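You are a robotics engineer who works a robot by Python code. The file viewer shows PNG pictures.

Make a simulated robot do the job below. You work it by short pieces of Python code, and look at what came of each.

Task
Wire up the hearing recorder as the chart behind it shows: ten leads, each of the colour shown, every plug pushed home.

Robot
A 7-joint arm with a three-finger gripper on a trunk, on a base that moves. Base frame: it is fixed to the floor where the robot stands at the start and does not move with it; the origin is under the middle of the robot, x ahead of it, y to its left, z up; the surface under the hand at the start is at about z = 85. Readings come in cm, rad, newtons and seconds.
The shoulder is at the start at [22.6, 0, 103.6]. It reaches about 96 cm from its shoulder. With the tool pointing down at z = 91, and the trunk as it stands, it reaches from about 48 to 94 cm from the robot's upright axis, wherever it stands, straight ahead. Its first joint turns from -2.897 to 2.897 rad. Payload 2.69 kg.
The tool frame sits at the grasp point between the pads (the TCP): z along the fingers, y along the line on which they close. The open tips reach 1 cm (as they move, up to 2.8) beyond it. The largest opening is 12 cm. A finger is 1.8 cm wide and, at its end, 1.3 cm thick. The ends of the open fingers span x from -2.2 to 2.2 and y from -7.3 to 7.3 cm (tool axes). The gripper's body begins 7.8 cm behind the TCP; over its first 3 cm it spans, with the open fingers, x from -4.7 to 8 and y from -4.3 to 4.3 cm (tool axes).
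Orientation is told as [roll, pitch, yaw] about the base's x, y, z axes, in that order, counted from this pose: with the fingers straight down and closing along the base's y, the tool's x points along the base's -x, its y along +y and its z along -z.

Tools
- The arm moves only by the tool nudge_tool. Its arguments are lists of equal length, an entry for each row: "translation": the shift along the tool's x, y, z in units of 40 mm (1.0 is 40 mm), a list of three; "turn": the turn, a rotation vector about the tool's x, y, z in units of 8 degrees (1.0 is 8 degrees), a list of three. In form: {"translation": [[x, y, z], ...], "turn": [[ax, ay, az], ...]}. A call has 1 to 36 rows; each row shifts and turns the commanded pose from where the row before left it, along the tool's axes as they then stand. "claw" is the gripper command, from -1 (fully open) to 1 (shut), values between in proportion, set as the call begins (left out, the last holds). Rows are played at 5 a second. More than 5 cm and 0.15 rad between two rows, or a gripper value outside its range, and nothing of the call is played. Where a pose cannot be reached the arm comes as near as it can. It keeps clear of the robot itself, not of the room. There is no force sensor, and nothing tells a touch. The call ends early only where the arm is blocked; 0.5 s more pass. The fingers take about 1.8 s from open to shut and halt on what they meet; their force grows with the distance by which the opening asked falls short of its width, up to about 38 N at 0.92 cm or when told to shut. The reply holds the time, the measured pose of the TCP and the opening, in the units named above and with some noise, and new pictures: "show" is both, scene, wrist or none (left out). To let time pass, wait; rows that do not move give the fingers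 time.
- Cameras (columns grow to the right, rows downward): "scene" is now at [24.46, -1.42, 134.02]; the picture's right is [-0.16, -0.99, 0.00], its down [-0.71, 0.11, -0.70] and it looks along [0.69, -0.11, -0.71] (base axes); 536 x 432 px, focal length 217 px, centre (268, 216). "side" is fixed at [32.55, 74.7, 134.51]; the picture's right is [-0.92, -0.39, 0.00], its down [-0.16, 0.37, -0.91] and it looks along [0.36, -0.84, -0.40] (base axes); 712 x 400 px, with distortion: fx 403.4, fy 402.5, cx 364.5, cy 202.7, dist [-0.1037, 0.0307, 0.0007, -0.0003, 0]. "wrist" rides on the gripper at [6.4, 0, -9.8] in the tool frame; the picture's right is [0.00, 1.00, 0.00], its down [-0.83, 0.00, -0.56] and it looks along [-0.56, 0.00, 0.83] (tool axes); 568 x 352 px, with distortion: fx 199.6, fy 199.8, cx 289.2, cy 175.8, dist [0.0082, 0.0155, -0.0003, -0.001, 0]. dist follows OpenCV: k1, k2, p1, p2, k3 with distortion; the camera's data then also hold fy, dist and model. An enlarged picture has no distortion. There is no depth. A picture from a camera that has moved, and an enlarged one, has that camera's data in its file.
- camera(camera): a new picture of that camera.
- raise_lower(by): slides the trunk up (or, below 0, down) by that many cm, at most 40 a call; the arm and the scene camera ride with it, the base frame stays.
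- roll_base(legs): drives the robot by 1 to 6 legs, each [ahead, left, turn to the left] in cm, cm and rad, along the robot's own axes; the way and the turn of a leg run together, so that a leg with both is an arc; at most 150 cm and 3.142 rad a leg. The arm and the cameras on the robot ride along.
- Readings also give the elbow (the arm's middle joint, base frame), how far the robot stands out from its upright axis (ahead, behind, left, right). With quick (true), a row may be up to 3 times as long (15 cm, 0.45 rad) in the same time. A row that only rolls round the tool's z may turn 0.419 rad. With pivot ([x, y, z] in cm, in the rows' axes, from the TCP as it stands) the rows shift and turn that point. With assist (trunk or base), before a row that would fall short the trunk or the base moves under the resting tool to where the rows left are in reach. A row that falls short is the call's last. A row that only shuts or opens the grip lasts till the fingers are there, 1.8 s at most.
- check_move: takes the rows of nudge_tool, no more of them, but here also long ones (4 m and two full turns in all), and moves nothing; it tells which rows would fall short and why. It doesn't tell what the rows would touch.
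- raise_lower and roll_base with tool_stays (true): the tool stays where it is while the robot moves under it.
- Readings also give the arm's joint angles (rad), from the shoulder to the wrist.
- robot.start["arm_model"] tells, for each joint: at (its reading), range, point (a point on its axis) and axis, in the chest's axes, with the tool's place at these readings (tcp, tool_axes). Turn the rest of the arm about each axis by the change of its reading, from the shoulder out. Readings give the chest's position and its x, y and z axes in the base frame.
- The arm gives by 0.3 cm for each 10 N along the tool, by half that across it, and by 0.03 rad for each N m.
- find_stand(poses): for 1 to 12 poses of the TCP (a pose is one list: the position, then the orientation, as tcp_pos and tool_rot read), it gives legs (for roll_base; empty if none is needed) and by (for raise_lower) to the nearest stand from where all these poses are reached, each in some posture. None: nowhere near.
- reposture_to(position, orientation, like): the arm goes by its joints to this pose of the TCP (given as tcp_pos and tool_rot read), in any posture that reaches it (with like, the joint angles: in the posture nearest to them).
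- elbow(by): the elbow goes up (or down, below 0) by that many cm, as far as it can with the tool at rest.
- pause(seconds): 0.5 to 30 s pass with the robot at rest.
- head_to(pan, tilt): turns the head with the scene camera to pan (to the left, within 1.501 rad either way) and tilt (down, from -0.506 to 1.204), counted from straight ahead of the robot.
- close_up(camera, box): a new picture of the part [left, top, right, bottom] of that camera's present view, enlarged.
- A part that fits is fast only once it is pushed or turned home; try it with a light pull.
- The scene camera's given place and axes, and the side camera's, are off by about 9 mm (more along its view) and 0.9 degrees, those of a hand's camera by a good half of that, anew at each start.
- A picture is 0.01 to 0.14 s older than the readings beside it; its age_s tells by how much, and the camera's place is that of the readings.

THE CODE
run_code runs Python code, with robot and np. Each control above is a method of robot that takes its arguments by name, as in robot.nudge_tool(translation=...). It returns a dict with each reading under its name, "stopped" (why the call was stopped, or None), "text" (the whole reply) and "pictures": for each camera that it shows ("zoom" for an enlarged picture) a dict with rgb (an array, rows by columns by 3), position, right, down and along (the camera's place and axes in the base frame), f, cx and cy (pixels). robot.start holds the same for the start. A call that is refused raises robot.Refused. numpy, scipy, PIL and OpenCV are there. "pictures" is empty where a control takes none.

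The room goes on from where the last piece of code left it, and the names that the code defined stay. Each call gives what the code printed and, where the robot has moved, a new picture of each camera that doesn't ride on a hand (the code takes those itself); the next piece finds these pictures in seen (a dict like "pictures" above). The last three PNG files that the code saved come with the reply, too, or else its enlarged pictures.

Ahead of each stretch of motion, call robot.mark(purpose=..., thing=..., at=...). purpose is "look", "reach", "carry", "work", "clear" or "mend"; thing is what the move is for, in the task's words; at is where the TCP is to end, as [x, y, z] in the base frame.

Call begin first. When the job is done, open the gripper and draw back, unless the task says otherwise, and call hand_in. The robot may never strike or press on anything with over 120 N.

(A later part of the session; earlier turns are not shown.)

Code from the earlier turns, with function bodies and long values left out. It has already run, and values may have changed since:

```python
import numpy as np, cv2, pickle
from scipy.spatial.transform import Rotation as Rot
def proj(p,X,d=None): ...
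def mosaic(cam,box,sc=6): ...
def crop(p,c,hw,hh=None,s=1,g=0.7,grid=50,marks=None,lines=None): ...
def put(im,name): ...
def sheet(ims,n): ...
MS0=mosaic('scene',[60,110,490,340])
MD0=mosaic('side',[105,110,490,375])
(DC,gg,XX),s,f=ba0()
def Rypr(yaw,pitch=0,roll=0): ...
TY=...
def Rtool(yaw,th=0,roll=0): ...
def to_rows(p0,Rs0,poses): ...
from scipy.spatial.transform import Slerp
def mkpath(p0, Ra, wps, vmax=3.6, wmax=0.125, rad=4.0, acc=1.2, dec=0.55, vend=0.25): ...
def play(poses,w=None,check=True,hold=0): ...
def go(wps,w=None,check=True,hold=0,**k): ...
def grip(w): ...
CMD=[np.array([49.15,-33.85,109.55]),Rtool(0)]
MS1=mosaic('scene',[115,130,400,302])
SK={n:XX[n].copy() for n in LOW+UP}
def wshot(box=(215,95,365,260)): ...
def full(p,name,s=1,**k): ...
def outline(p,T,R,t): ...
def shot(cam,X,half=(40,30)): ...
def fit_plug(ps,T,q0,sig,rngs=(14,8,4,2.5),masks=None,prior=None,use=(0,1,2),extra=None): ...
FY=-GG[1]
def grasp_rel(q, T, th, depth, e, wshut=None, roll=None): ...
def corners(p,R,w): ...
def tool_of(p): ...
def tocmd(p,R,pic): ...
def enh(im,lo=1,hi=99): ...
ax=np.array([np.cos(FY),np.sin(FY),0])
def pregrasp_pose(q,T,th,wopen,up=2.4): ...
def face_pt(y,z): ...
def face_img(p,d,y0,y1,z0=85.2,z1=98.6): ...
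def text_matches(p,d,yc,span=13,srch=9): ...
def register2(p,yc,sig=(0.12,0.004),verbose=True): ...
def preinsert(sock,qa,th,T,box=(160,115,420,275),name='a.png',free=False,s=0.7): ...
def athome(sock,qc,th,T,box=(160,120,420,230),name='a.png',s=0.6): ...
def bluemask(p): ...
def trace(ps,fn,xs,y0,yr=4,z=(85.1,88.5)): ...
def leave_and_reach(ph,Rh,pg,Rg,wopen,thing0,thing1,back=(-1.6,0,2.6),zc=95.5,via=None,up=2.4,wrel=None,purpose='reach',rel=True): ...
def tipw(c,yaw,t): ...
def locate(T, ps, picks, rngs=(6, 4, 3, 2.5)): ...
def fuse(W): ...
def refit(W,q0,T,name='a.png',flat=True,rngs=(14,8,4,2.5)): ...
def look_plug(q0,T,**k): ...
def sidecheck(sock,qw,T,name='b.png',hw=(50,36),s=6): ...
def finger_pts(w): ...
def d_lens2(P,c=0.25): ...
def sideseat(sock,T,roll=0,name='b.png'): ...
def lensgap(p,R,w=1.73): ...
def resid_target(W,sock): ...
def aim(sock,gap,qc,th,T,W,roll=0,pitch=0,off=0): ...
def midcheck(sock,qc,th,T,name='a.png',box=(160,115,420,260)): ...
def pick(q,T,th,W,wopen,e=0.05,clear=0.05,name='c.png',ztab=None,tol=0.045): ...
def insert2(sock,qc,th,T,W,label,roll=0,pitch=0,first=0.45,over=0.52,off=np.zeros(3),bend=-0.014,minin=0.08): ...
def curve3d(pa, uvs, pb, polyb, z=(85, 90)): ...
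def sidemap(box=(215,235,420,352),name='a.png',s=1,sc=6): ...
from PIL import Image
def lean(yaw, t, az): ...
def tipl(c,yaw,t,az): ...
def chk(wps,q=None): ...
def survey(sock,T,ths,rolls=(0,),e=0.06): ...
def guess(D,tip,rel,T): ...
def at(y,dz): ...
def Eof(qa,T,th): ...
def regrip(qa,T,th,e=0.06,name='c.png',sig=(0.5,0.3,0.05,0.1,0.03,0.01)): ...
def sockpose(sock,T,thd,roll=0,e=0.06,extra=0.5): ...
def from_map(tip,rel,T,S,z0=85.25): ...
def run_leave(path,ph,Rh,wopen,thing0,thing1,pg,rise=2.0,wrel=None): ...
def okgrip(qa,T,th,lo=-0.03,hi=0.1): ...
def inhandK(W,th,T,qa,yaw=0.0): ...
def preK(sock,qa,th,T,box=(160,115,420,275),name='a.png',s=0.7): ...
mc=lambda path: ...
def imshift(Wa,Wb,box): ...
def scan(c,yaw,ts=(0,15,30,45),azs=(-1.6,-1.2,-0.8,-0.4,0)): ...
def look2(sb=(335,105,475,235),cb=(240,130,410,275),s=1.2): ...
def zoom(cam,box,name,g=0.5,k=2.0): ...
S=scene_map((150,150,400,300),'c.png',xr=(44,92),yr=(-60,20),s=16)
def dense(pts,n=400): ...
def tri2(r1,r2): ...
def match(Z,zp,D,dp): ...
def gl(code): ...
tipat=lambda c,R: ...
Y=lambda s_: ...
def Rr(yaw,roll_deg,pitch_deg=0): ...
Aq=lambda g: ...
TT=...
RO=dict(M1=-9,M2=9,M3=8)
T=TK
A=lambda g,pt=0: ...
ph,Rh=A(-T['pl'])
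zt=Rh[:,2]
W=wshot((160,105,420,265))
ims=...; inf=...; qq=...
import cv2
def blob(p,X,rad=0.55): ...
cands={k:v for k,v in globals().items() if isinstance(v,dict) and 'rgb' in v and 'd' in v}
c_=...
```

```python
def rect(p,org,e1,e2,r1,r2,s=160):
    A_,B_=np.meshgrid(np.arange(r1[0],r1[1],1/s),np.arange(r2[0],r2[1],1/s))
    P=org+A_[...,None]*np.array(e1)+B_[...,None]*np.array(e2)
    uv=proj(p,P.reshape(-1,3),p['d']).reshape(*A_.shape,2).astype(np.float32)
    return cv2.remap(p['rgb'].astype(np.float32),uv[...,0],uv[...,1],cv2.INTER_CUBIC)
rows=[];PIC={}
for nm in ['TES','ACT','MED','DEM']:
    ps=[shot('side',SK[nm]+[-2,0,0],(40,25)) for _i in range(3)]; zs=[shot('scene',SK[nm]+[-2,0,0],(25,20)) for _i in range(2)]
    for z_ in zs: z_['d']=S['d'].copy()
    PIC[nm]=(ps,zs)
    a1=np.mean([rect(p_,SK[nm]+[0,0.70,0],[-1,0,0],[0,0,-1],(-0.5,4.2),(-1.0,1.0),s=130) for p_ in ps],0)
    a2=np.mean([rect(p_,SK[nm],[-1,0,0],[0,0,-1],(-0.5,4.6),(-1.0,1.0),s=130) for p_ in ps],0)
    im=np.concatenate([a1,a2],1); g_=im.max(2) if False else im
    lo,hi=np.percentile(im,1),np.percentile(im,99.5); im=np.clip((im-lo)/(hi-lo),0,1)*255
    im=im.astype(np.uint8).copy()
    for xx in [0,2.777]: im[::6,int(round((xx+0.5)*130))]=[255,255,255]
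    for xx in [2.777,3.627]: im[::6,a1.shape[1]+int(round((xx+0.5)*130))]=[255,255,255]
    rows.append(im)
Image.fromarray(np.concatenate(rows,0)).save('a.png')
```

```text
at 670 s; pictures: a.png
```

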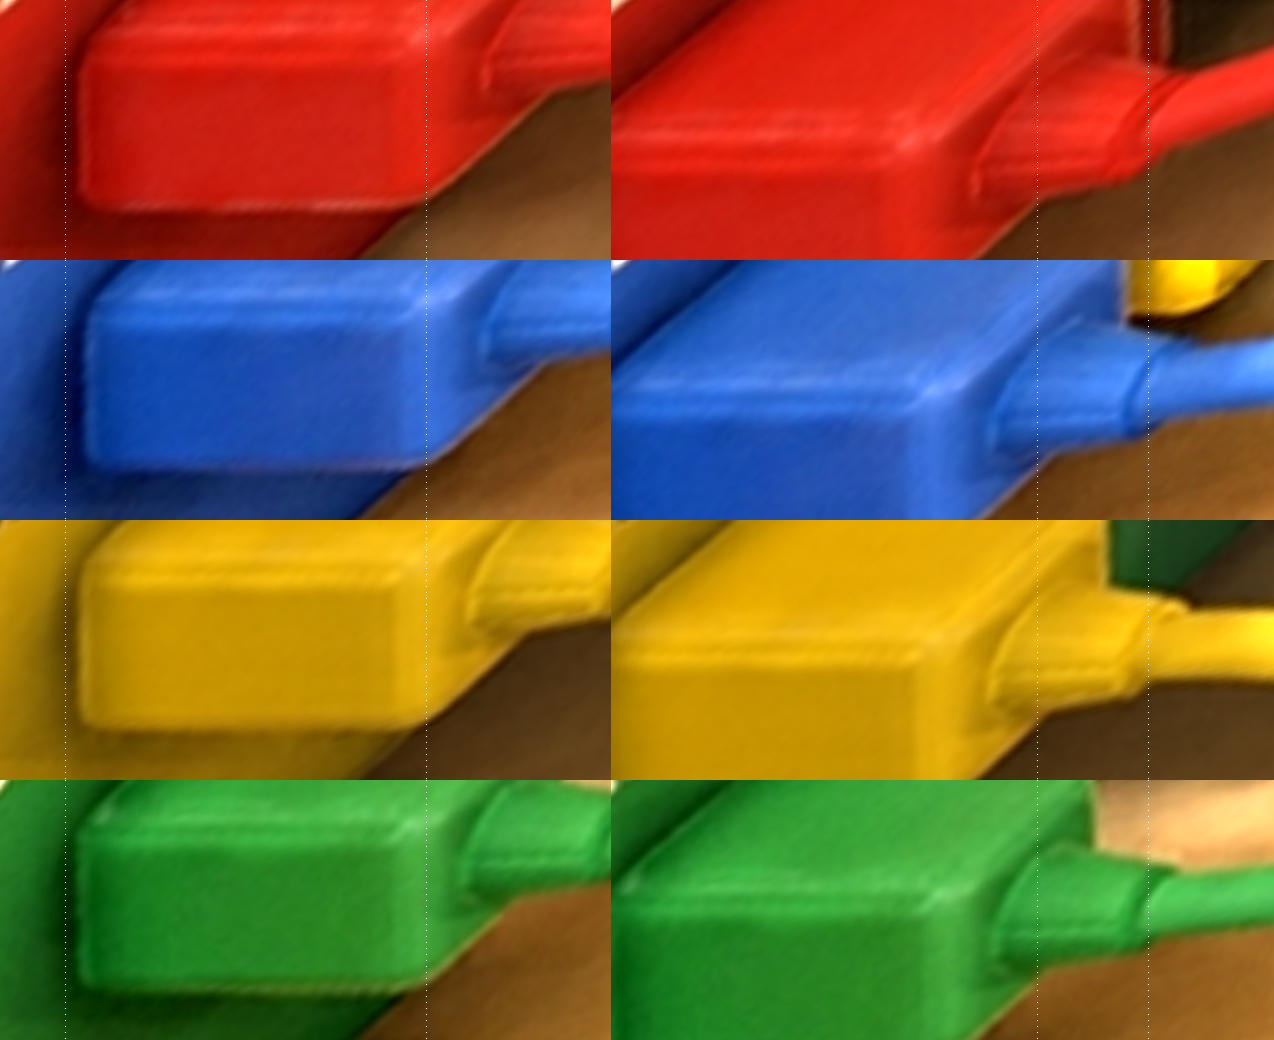

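```python
def strip(nm,s=110):
    Tt=TY[TT[nm]]; ps=[shot('side',SK[nm]+[-2,0,0],(40,25)) for _i in range(2)]; ro=np.radians(RO.get(nm,0))
    Rp=Rypr(FY,0,ro); hw=(Tt['W']+(0.09 if TT[nm]=='K' else 0))/2-0.04
    im=np.mean([rect(p_,SK[nm]+Rp[:,1]*hw,-Rp[:,0],-Rp[:,2],(-0.5,4.6),(-0.9,0.8),s=s) for p_ in ps],0)
    lo,hi=np.percentile(im,1),np.percentile(im,99.5); im=(np.clip((im-lo)/(hi-lo),0,1)**0.7*255).astype(np.uint8).copy()
    for xx in [0,2.8]: im[::5,int(round((xx+0.5)*s))]=[0,255,255]
    cv2.putText(im,nm,(3,18),cv2.FONT_HERSHEY_SIMPLEX,0.6,(0,255,255),2); return im
colA=[strip(n) for n in ['M1','M2','M3','M4','GAU','PAU']]; colB=[strip(n) for n in ['G12','B12','B9','B5','P9','D5']]
Image.fromarray(np.concatenate([np.concatenate(colA,0),np.concatenate(colB,0)],1)).save('a.png')
Image.fromarray(np.concatenate([strip(n,150) for n in ['CAM','VID','COP','DUS']],0)).save('b.png')
for nm in ['CAM','VID','COP','DUS','GAU','G12','B12','B9','B5','PAU','P9','D5']: print(nm,np.round(blob(MD0,SK[nm],0.6),3))
TJ=TY['J']
for thd in (6,10,14):
    p_,R_,qh=grasp_rel(np.array([*SK['ACT'],FY,0,0]),TJ,np.radians(thd),0.35,0.1); print(thd); chk([(np.array([75,-30,102]),Rtool(0,np.radians(thd))),(np.array([72,5,102]),Rtool(0,np.radians(thd))),(p_+[-1,0,4],R_),(p_+[0.6,0,0],R_)])
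```

```text
CAM [-0.001 -0.003]
VID [0.001 0.   ]
COP [0.005 0.001]
DUS [-0.002 -0.006]
GAU [0.001 0.009]
G12 [-0.001  0.005]
B12 [-0.002 -0.002]
B9 [-0.004 -0.005]
B5 [-0.005 -0.003]
PAU [ 0.001 -0.002]
P9 [ 0.002 -0.006]
D5 [ 0.003 -0.003]
6
[ 75 -30 102] [-0.53  1.91  1.35  1.54 -1.82 -1.74 -1.07] 0.0 0.25
[ 72   5 102] [-1.25  1.89  1.31  1.59 -1.86 -1.72 -0.42] 0.0 0.28
[84.4 28.  94.5] [-0.64  1.77  1.48  0.03 -1.55 -1.68  0.59] 0.0813 0.0
[86.  28.  90.5] [-0.63  1.71  1.45  0.03 -1.51 -1.63  0.59] 0.1016 0.0
10
[ 75 -30 102] [-0.56  1.9   1.32  1.61 -1.76 -1.72 -1.1 ] 0.0 0.26
[ 72   5 102] [-1.29  1.86  1.27  1.66 -1.82 -1.68 -0.44] 0.0 0.31
[84.3 28.  94.4] [-0.56  1.78  1.38  0.03 -1.46 -1.62  0.71] 0.3142 0.0
[85.9 28.  90.4] [-0.64  1.7   1.34  0.03 -1.45 -1.57  0.6 ] 0.0516 0.0
14
[ 75 -30 102] [-0.58  1.89  1.3   1.67 -1.7  -1.69 -1.14] 0.0 0.27
[ 72   5 102] [-1.32  1.83  1.24  1.72 -1.77 -1.63 -0.46] 0.0 0.34
[84.1 28.  94.4] [-0.9   1.71  1.35  0.49 -1.53 -1.58  0.39] 0.0 0.43
[85.7 28.  90.4] [-0.8   1.66  1.3   0.33 -1.45 -1.53  0.47] 0.0 0.29
at 670 s; pictures: a.png, b.png
```

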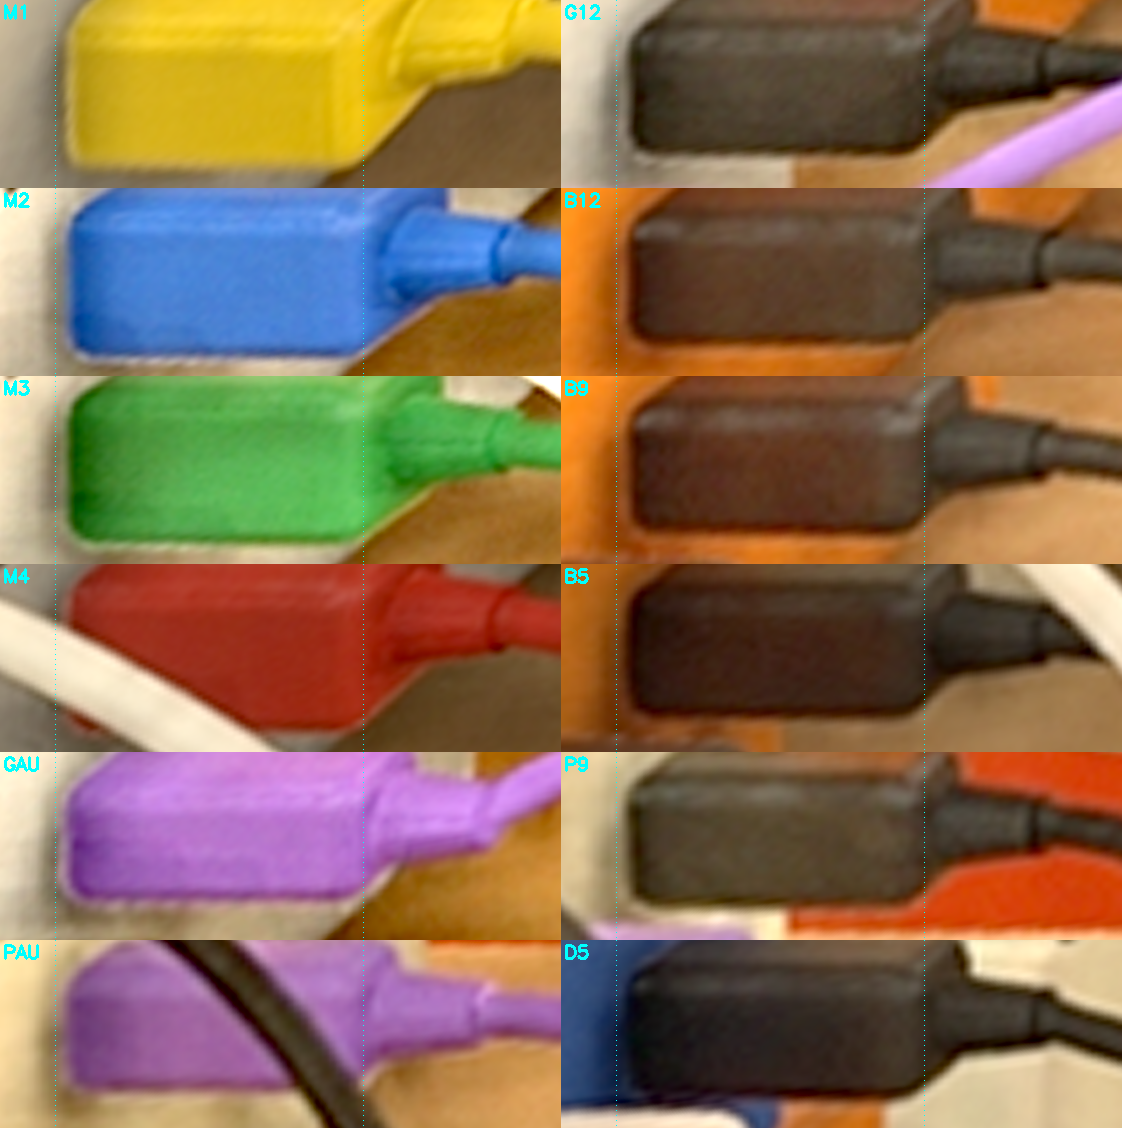

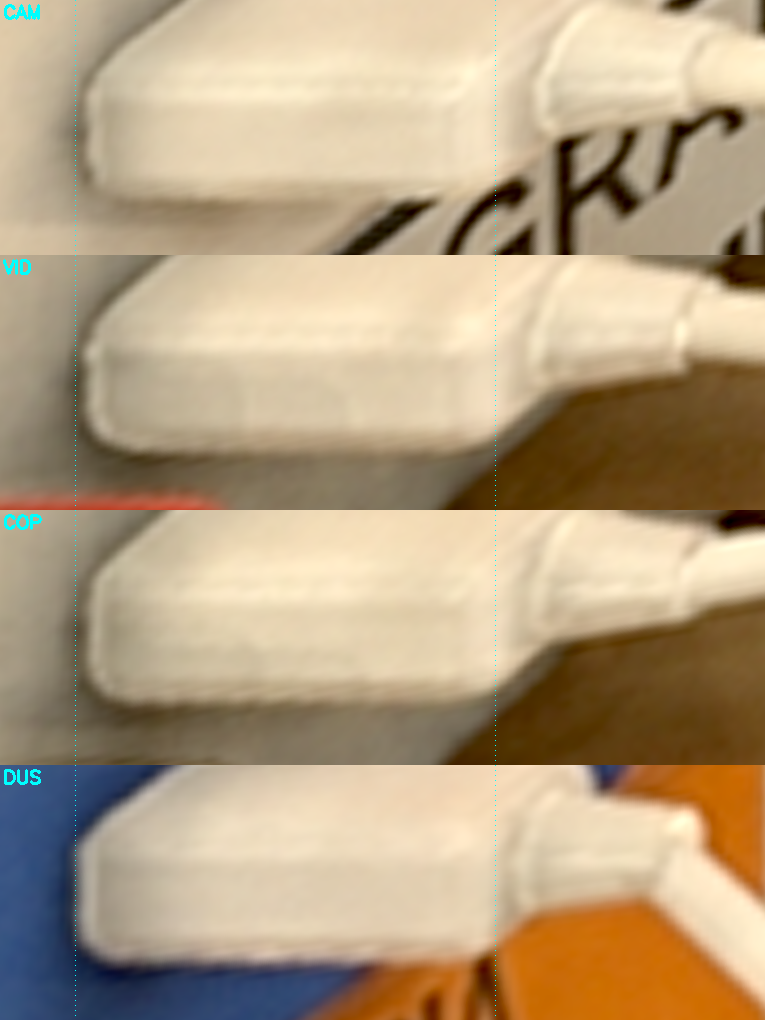

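```python
T=TY['J']; th=np.radians(18); wopen=T['W']+1.0
qA=np.array([*(SK['ACT']+[-0.05,0,0]),FY,0,0])
pg,Rg,qh=grasp_rel(qA,T,th,0.5,0.08); zt=Rg[:,2]
mid=Slerp([0,1],Rot.from_matrix([CMD[1],Rg]))
wps=[(np.array([76,-46,99.5]),mid(0.1).as_matrix()),(np.array([68,-12,101]),mid(0.5).as_matrix()),(np.array([73,21,99]),mid(0.9).as_matrix()),(pg-zt*5.0-[1.0,0.3,0],Rg),(pg-zt*2.3,Rg)]
chk(wps+[(pg,Rg),(pg+[0.65,0,0],Rg)])
path=mkpath(CMD[0],CMD[1],wps+[(pg,Rg),(pg+[0.65,0,0],Rg)],vmax=4.5,rad=4,acc=2,dec=2); al=path[::2]+[path[-1]]
tr_,tu_=to_rows(CMD[0],CMD[1],al[:36]); print(len(al),robot.check_move(translation=tr_,turn=tu_)['text'][:400])
print(np.round(corners(pg,Rg,wopen),2))
```

```text
[ 76.  -46.   99.5] [-0.15  1.87  1.43  1.4  -1.59 -1.68 -1.26] 0.0 0.3
[ 68 -12 101] [-1.15  1.84  1.17  2.04 -1.76 -1.62 -0.96] 0.0 0.33
[73 21 99] [-1.42  1.74  1.3   1.44 -1.69 -1.55 -0.06] 0.0 0.42
[82.4 27.7 94.9] [-1.08  1.69  1.33  0.82 -1.57 -1.52  0.25] 0.0 0.48
[84.2 28.  92.4] [-1.01  1.65  1.32  0.71 -1.52 -1.49  0.3 ] 0.0 0.51
[85.  28.  90.2] [-0.99  1.62  1.31  0.68 -1.5  -1.47  0.32] 0.0 0.54
[85.6 28.  90.2] [-0.95  1.62  1.3   0.62 -1.48 -1.47  0.34] 0.0 0.54
13 every row is in reach
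[[84.96 26.75 87.28]
 [84.97 25.45 87.28]
 [86.68 26.75 87.83]
 [86.68 25.45 87.83]
 [83.72 29.23 86.87]
 [83.72 30.53 86.87]
 [85.43 29.23 87.43]
 [85.43 30.53 87.43]
 [86.19 29.23 87.68]
 [86.19 30.53 87.68]
 [87.91 29.24 88.23]
 [87.9  30.54 88.23]]
at 670 s; pictures: scene, side
```

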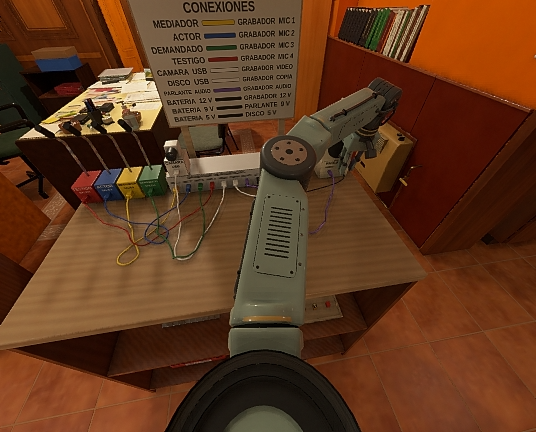

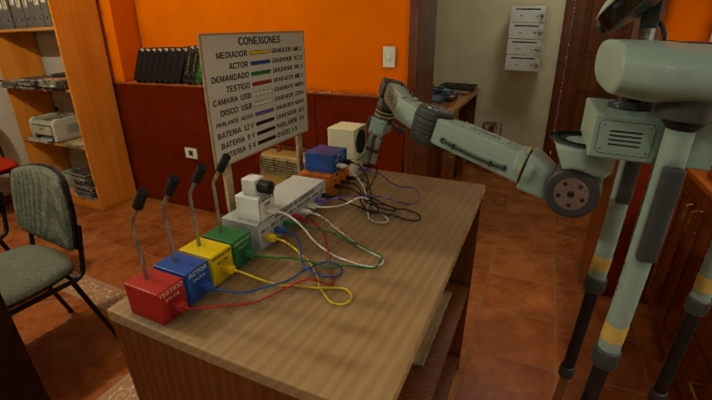

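```python
robot.mark(purpose='mend',thing='blue lead plug in ACTOR, 0.5 mm proud',at=pg.tolist())
r=go(wps,w=wopen,vmax=3.8,wmax=0.1,rad=5,acc=0.7,dec=0.5,vend=0.15)
W=wshot((160,105,420,265)); register2(W,SK['ACT'][1])
for nm in ['ACT']:
    qq,inf=fit_plug([W],T,np.array([*SK[nm],0,0,0]),(0.5,0.2,0.02,0.1,0.01,0.05),rngs=(8,5,2.5),use=(0,2)); print(nm,'plug-socket',qq[:3]-SK[nm],qq[3:],inf)
tl=tool_of(W); print('tool-cmd',tl[0]-CMD[0],Rot.from_matrix(tl[1]@CMD[1].T).as_rotvec()*1000)
full(W,'a.png',s=0.8,lines=outline(W,T,Rypr(FY,0,0),SK['ACT']),g=0.6,marks=[proj(W,SK[n],W['d']) for n in SK],grid=0)
```

```text
t 676.2 tcp [84.4  27.91 92.7 ] err [ 0.152 -0.077  0.318] rot err [ 0.002  0.002 -0.   ] w 2.54 q [-1.    1.65  1.29  0.68 -1.49 -1.51  0.32] 
tool by camera - cmd [ 0.355 -0.211  0.343] [-0.996  0.281  0.824]
no sockets []
reg [] [] labels 63 med 0.2 y 18.9 36.7 [ 0.046 -0.217 -0.239] [2.106 0.837 1.546]
ACT plug-socket [-0.029 -0.055  0.004] [-0.009  0.    -0.027] (217, 0.36)
tool-cmd [ 0.018 -0.156  0.301] [0.737 2.387 0.524]
at 676 s; pictures: scene, side, a.png
```

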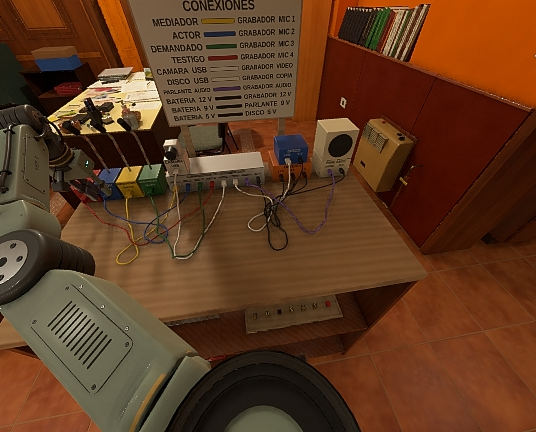

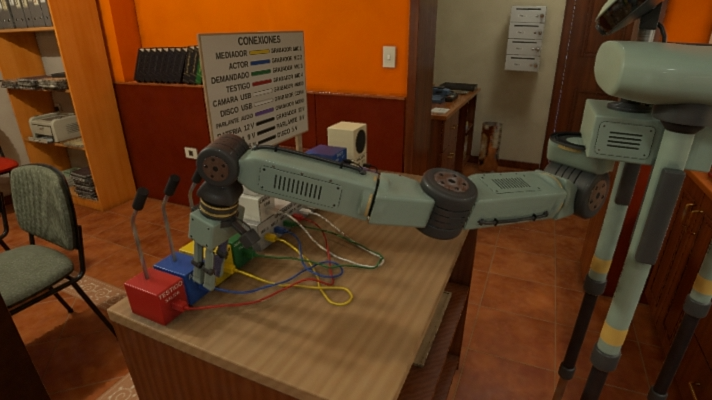

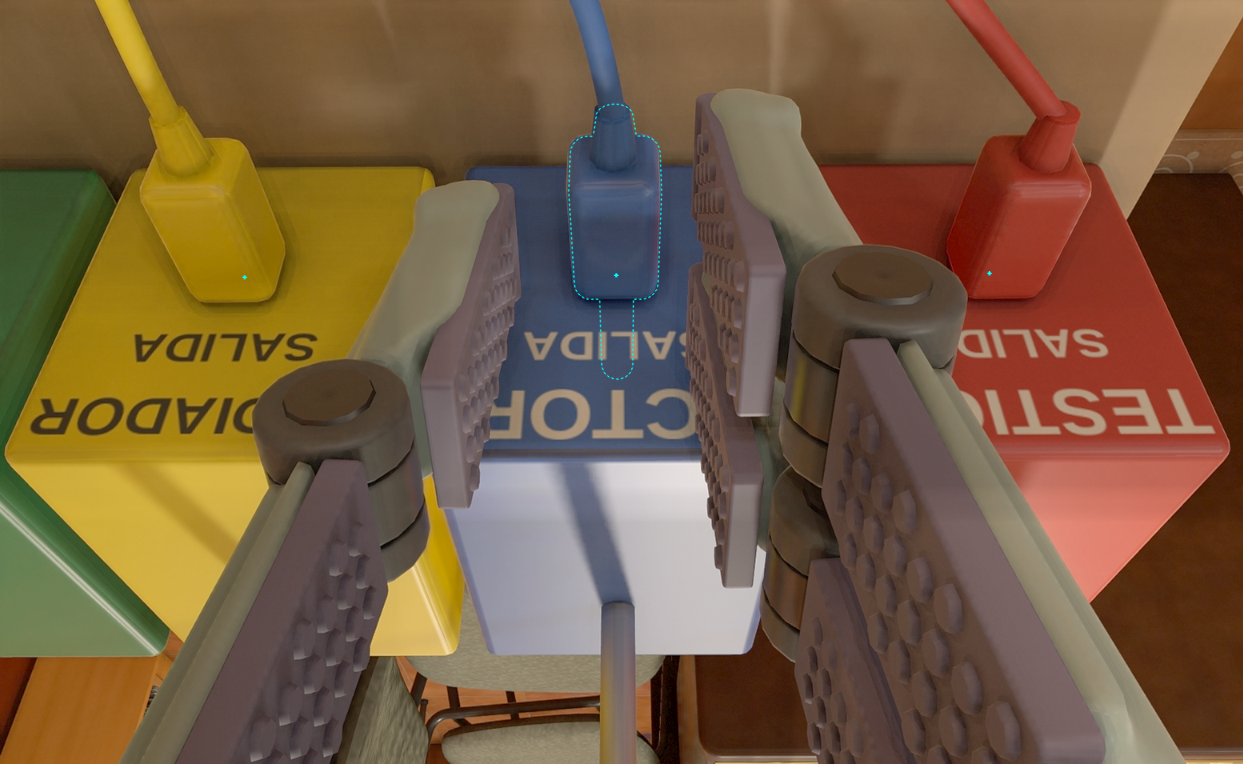

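```python
for nm in ['MED','ACT','TES']:
    qq,inf=fit_plug([W],T,np.array([*SK[nm],0,0,0]),(0.5,0.2,0.01,0.05,0.005,0.05),rngs=(6,4,2.5),use=(0,2)); print(nm,'plug-socket',qq[:3]-SK[nm],qq[3:],inf)
rows=[]
for nm in ['MED','ACT','TES']:
    im=rect(W,SK[nm]+[0,0,0.70],[0,1,0],[1,0,0],(-1.3,1.3),(-4.0,0.7),s=150)
    lo,hi=np.percentile(im,1),np.percentile(im,99.5); im=(np.clip((im-lo)/(hi-lo),0,1)*255).astype(np.uint8).copy()
    for xx in [0,-2.8]: im[int(round((xx+4.0)*150)),::5]=[255,255,255]
    for yy in [-0.75,0.75]: im[::5,int(round((yy+1.3)*150))]=[255,255,255]
    rows.append(im)
Image.fromarray(np.concatenate(rows,1)).save('a.png')
```

```text
MED plug-socket [ 0.008 -0.01   0.   ] [ 0.015 -0.001 -0.01 ] (231, 0.38)
ACT plug-socket [-0.026  0.001  0.001] [0.016 0.    0.02 ] (217, 0.29)
TES plug-socket [ 0.028 -0.004  0.   ] [-0.006  0.    -0.016] (222, 0.28)
at 676 s; pictures: a.png
```

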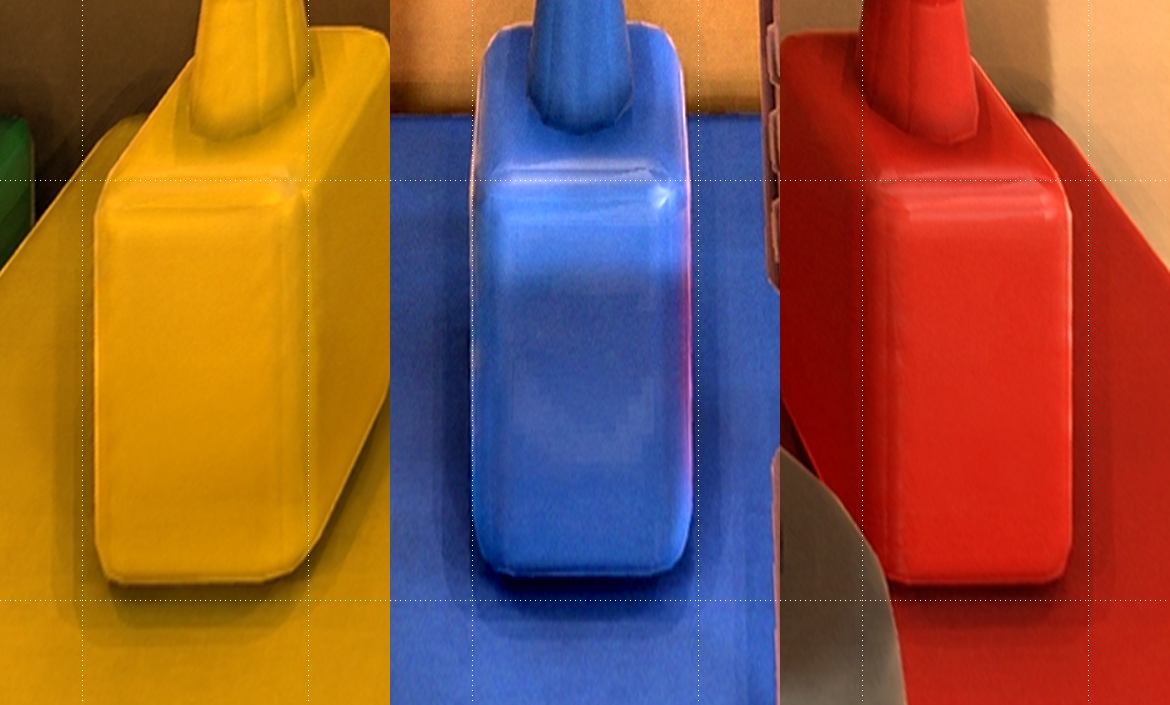

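```python
qA=np.array([*(SK['ACT']+[-0.04,-0.01,0]),FY,0,0])
pg,Rg,qh=grasp_rel(qA,T,th,0.5,0.1); pgc,Rgc=tocmd(pg,Rg,W); pgc=pgc+[-0.04,0,0.08]
r=play(mkpath(CMD[0],CMD[1],[(pgc,Rgc)],vmax=0.8,acc=0.4,dec=0.25,vend=0.12))
W=wshot((160,105,420,265)); register2(W,SK['ACT'][1])
tl=tool_of(W); print('tool-cmd',tl[0]-CMD[0],Rot.from_matrix(tl[1]@CMD[1].T).as_rotvec()*1000, 'tool-plan',tl[0]-pg,Rot.from_matrix(tl[1]@Rg.T).as_rotvec()*1000)
f_=tl[1]@Rtool(0,th).T; qin=np.r_[f_.T@(qA[:3]-tl[0]),0,0,0]; print('in hand',qin,'e',Eof(qin,T,th))
c_=proj(W,qA[:3],W['d']); put(crop(W,c_-[0,110],230,230,s=1.8,g=0.5,grid=0,marks=[proj(W,SK['ACT'],W['d'])],lines=outline(W,T,Rypr(*qA[3:]),qA[:3])),'c.png')
```

```text
t 677.6 tcp [85.06 27.93 90.35] err [ 0.17  -0.205  0.376] rot err [0.003 0.005 0.   ] w 2.54 q [-0.98  1.61  1.29  0.66 -1.47 -1.48  0.33] 
tool by camera - cmd [ 0.274 -0.136  0.423] [-0.064  2.45   2.686]
no sockets []
reg [] [] labels 52 med 0.18 y 20.1 36.7 [-0.026 -0.169 -0.202] [2.046 1.194 2.23 ]
tool-cmd [-0.004 -0.149  0.396] [2.427 4.497 2.245] tool-plan [-0.062  0.008  0.175] [1.691 2.11  1.72 ]
in hand [ 3.097 -0.017 -2.248  0.     0.     0.   ] e 0.166978701189342
at 678 s; pictures: scene, side, c.png
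```

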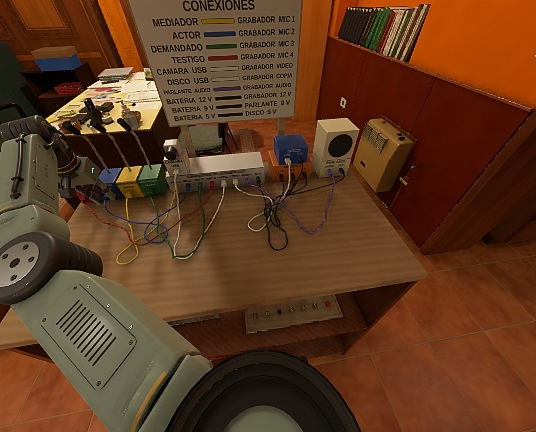

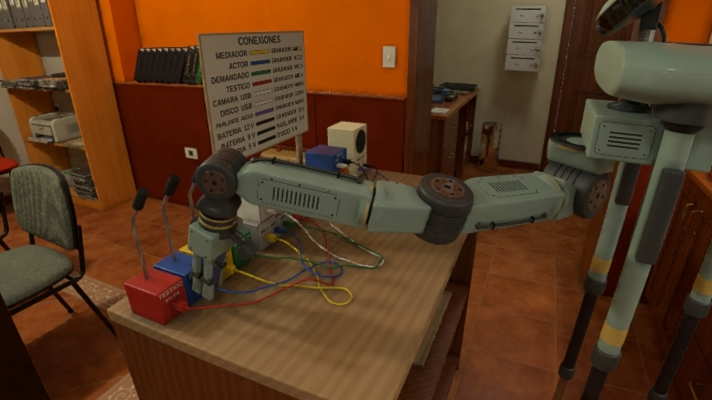

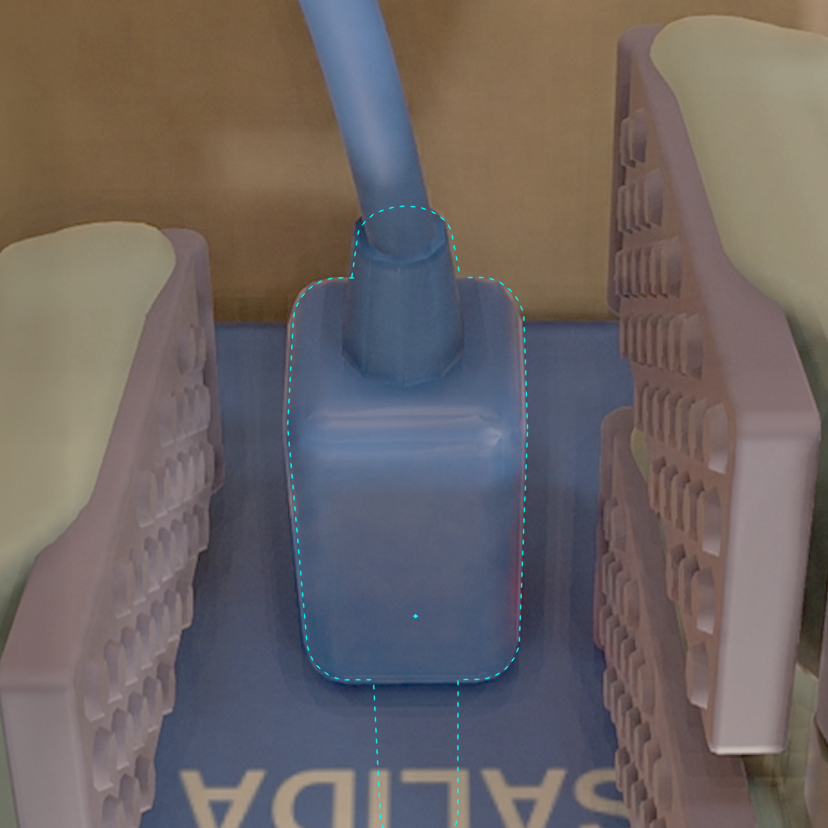

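```python
r=grip(0.2); print(r['width'])
p0=CMD[0].copy(); Rc=CMD[1].copy()
pc=p0+Rc@(Rtool(0,th).T@qin[:3])  # plug face in the commanded frame
Rb=Rot.from_rotvec([0,-0.012,0]).as_matrix()
ph=p0+[0.04,-0.05,0.22]; Rh=Rc
pp=pc+Rb@(p0-pc)+[0.04+0.58,-0.05,0.22]
robot.mark(purpose='work',thing='blue lead plug into ACTOR',at=ph.tolist())
r=play(mkpath(p0,Rc,[(pp,Rb@Rc)],vmax=0.22,acc=0.12,dec=0.12,vend=0.12))
W=wshot((160,105,420,265)); register2(W,SK['ACT'][1],sig=(0.2,0.006))
tl=tool_of(W); print('tool-cmd',tl[0]-CMD[0],Rot.from_matrix(tl[1]@CMD[1].T).as_rotvec()*1000)
def compare(W):
    for nm in ['MED','ACT','TES']:
        qq,inf=fit_plug([W],T,np.array([*SK[nm],0,0,0]),(0.5,0.2,0.01,0.05,0.005,0.05),rngs=(6,4,2.5),use=(0,2)); print(nm,'plug-socket',qq[:3]-SK[nm],qq[3:],inf)
    rows=[]
    for nm in ['MED','ACT','TES']:
        im=rect(W,SK[nm]+[0,0,0.70],[0,1,0],[1,0,0],(-1.3,1.3),(-4.0,0.7),s=150)
        lo,hi=np.percentile(im,1),np.percentile(im,99.5); im=(np.clip((im-lo)/(hi-lo),0,1)*255).astype(np.uint8).copy()
        for xx in [0,-2.8]: im[int(round((xx+4.0)*150)),::5]=[255,255,255]
        rows.append(im)
    Image.fromarray(np.concatenate(rows,1)).save('a.png')
compare(W)
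```

```text
t 678.6 tcp [85.05 27.95 90.34] err [ 0.16  -0.185  0.366] rot err [0.003 0.005 0.   ] w 1.54 q [-0.98  1.61  1.29  0.66 -1.47 -1.48  0.33] 
1.54
t 679.7 tcp [85.1  27.96 90.35] err [-0.383 -0.125  0.193] rot err [ 0.001  0.018 -0.   ] w 1.54 q [-0.97  1.62  1.29  0.63 -1.47 -1.48  0.34] 
tool by camera - cmd [-0.372  0.026  0.294] [-1.557 16.229  1.832]
no sockets []
reg [] [] labels 51 med 0.2 y 20.1 36.7 [-0.128 -0.141 -0.083] [2.22  1.402 2.188]
tool-cmd [-0.54  -0.087  0.214] [ 1.031 18.448  1.592]
MED plug-socket [0.007 0.    0.002] [ 0.022  0.002 -0.017] (259, 0.66)
ACT plug-socket [ 0.045 -0.001  0.001] [ 0.001 -0.     0.014] (236, 0.41)
TES plug-socket [0.035 0.    0.001] [-0.006 -0.001 -0.017] (248, 0.37)
at 680 s; pictures: scene, side, a.png
```

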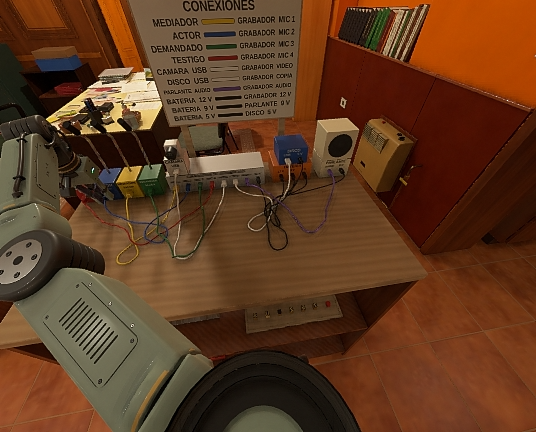

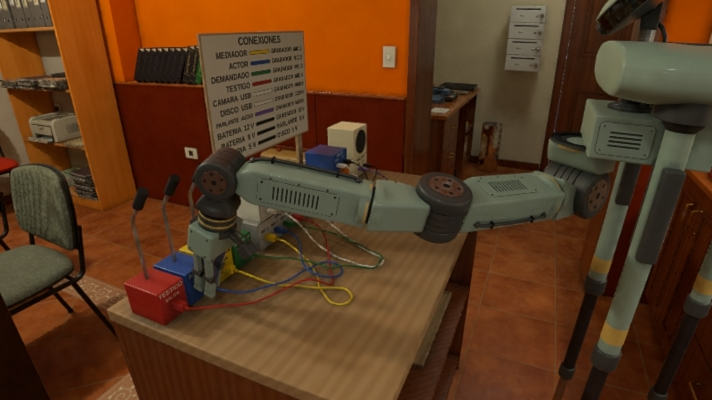

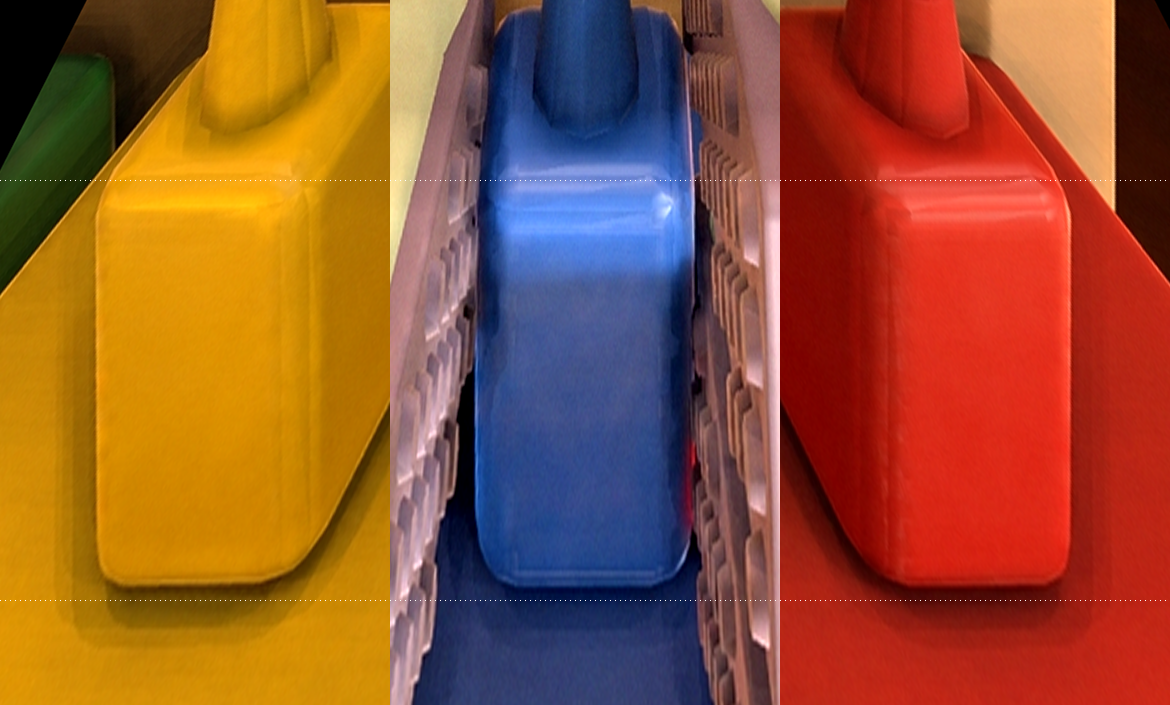

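```python
robot.mark(purpose='clear',thing='blue lead plug in ACTOR',at=[68,15,102])
zt=Rh[:,2]
play([(ph+ax*0.3,Rh),(ph+ax*0.12,Rh)],check=False)
play([(ph+ax*0.12,Rh)]*3+mkpath(ph+ax*0.12,Rh,[(ph-zt*2.6-ax*0.2,Rh)],vmax=1.2,acc=0.5,dec=0.5),w=2.7,check=False)
W=wshot((160,105,420,265)); register2(W,SK['ACT'][1]); compare(W)
Zs={}
for nm in ['COP','DUS','VID','CAM','GAU','PAU','G12','B12','B9','B5','P9','D5','M1','M2','M3','M4','MED','DEM']:
    Tt=TY[TT[nm]]; Zz=shot('scene',SK[nm]+[-2,0,0],(25,20)); Zz['d']=S['d'].copy(); Zs[nm]=Zz
    q0=np.array([*SK[nm],FY,0,np.radians(RO.get(nm,0))]); qq,inf=fit_plug([Zz],Tt,q0,(1,0.2,0.005,0.03,0.003,0.05),rngs=(4,2.5),use=(0,2)); print(nm,qq-q0,inf)
```

```text
t 680.3 tcp [85.1  27.94 90.37] err [ 0.05  -0.145  0.176] rot err [ 0.006  0.009 -0.001] w 1.54 q [-0.97  1.62  1.29  0.64 -1.46 -1.48  0.33] 
t 682.5 tcp [84.14 27.93 93.16] err [ 0.219 -0.155  0.495] rot err [0.002 0.001 0.   ] w 2.73 q [-1.01  1.64  1.26  0.71 -1.47 -1.52  0.3 ] 
tool by camera - cmd [ 0.218 -0.153  0.415] [ 1.786 -2.248  4.726]
no sockets []
reg [] [] labels 62 med 0.16 y 18.9 36.7 [-0.038 -0.16  -0.112] [1.252 0.334 1.581]
MED plug-socket [ 0.013 -0.016  0.001] [0.011 0.    0.015] (222, 0.24)
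ACT plug-socket [ 0.033 -0.041  0.001] [-0.009  0.    -0.021] (208, 0.31)
TES plug-socket [0.03  0.003 0.   ] [-0.002  0.    -0.019] (209, 0.2)
COP [ 0.035 -0.019 -0.     0.002  0.    -0.   ] (36, 0.11)
DUS [ 0.031 -0.01   0.    -0.002 -0.     0.   ] (33, 0.11)
VID [ 0.02  -0.004  0.    -0.001  0.    -0.001] (36, 0.1)
CAM [-0.011  0.025  0.     0.005 -0.     0.002] (37, 0.17)
GAU [ 0.014  0.002  0.     0.     0.    -0.002] (34, 0.19)
PAU [ 0.003  0.002 -0.     0.     0.    -0.   ] (35, 0.15)
G12 [-0.021 -0.021 -0.    -0.     0.    -0.008] (35, 0.31)
B12 [-0.042  0.013 -0.    -0.001 -0.     0.   ] (34, 0.21)
B9 [-0.022  0.036 -0.    -0.003 -0.     0.001] (30, 0.34)
B5 [-0.017  0.009 -0.    -0.002 -0.     0.001] (31, 0.15)
P9 [-0.012  0.006 -0.    -0.001 -0.    -0.001] (35, 0.08)
D5 [-0.053  0.021 -0.     0.001  0.     0.003] (34, 0.16)
M1 [ 0.009  0.016  0.    -0.001  0.     0.003] (39, 0.05)
M2 [ 0.045  0.012 -0.     0.     0.     0.   ] (43, 0.19)
M3 [ 0.041  0.005 -0.     0.     0.     0.002] (41, 0.4)
M4 [ 0.037  0.011 -0.     0.001  0.     0.   ] (42, 0.17)
MED [0.026 0.035 0.    0.    0.    0.001] (47, 0.18)
DEM [ 0.002  0.042  0.     0.002 -0.     0.002] (44, 0.18)
at 683 s; pictures: scene, side, a.png
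```

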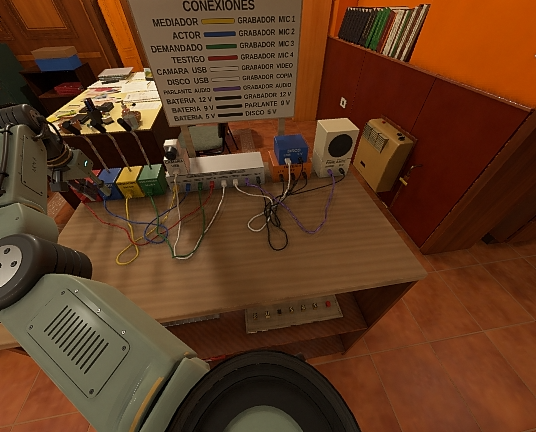

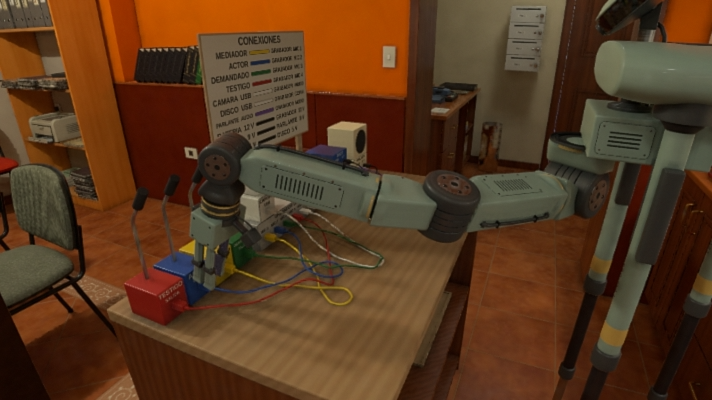

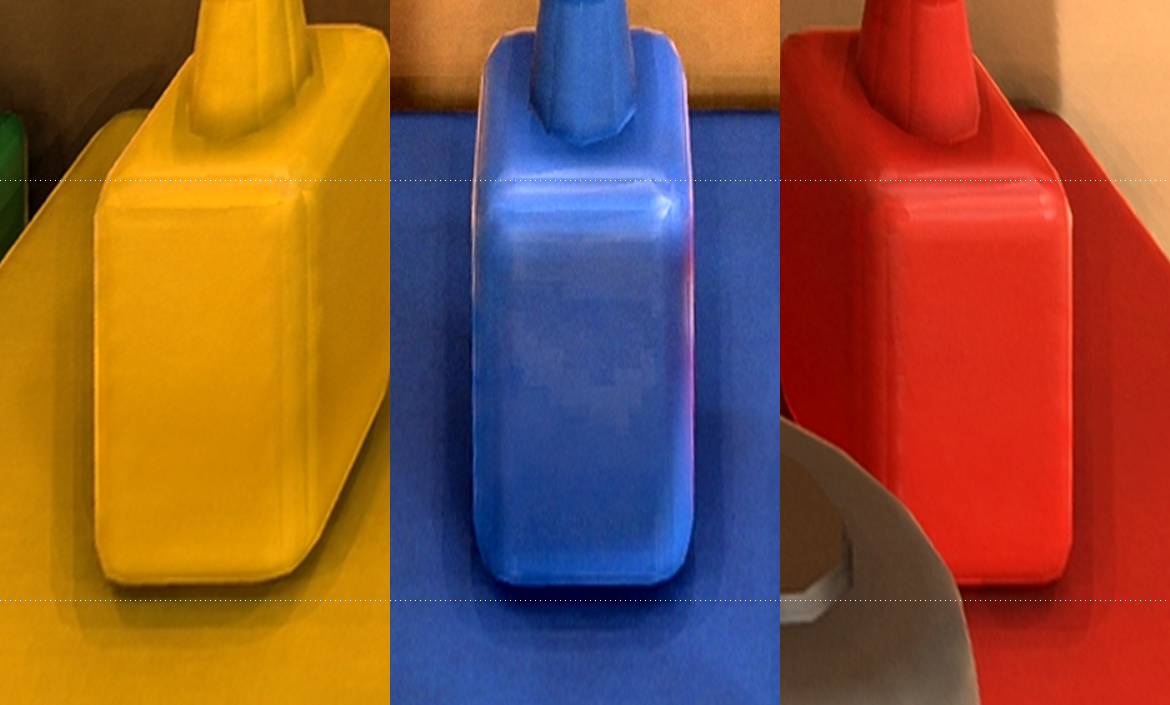

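```python
Zc=mosaic('scene',[135,0,315,130],sc=4); full(Zc,'a.png',s=1.4,grid=0,g=0.8)
Zt=mosaic('scene',[150,135,360,262]); full(Zt,'b.png',s=1.15,grid=0,g=0.6)
pe=np.array([62,12,103.0]); Re=Rtool(0,np.radians(12))
wps=[(CMD[0]+[-3.5,-1,4.5],CMD[1].copy()),(pe,Re)]
chk(wps)
robot.mark(purpose='clear',thing='blue lead plug in ACTOR',at=pe.tolist())
r=go(wps,w=8.0,vmax=3.0,rad=4,acc=0.6,dec=0.5); print(r['stopped'],r['width'])
```

```text
[80.4 27.1 97.2] [-1.16  1.71  1.32  0.94 -1.6  -1.55  0.2 ] 0.0 0.45
[ 62.  12. 103.] [-1.63  1.84  1.17  1.85 -1.89 -1.66 -0.31] 0.0 0.32
t 686.0 tcp [ 62.06  11.89 103.15] err [ 0.06 -0.11  0.15] rot err [ 0.001 -0.002 -0.002] w 8.01 q [-1.61  1.8   1.15  1.84 -1.85 -1.7  -0.32] 
None 8.01
at 686 s; pictures: scene, side, a.png, b.png
```

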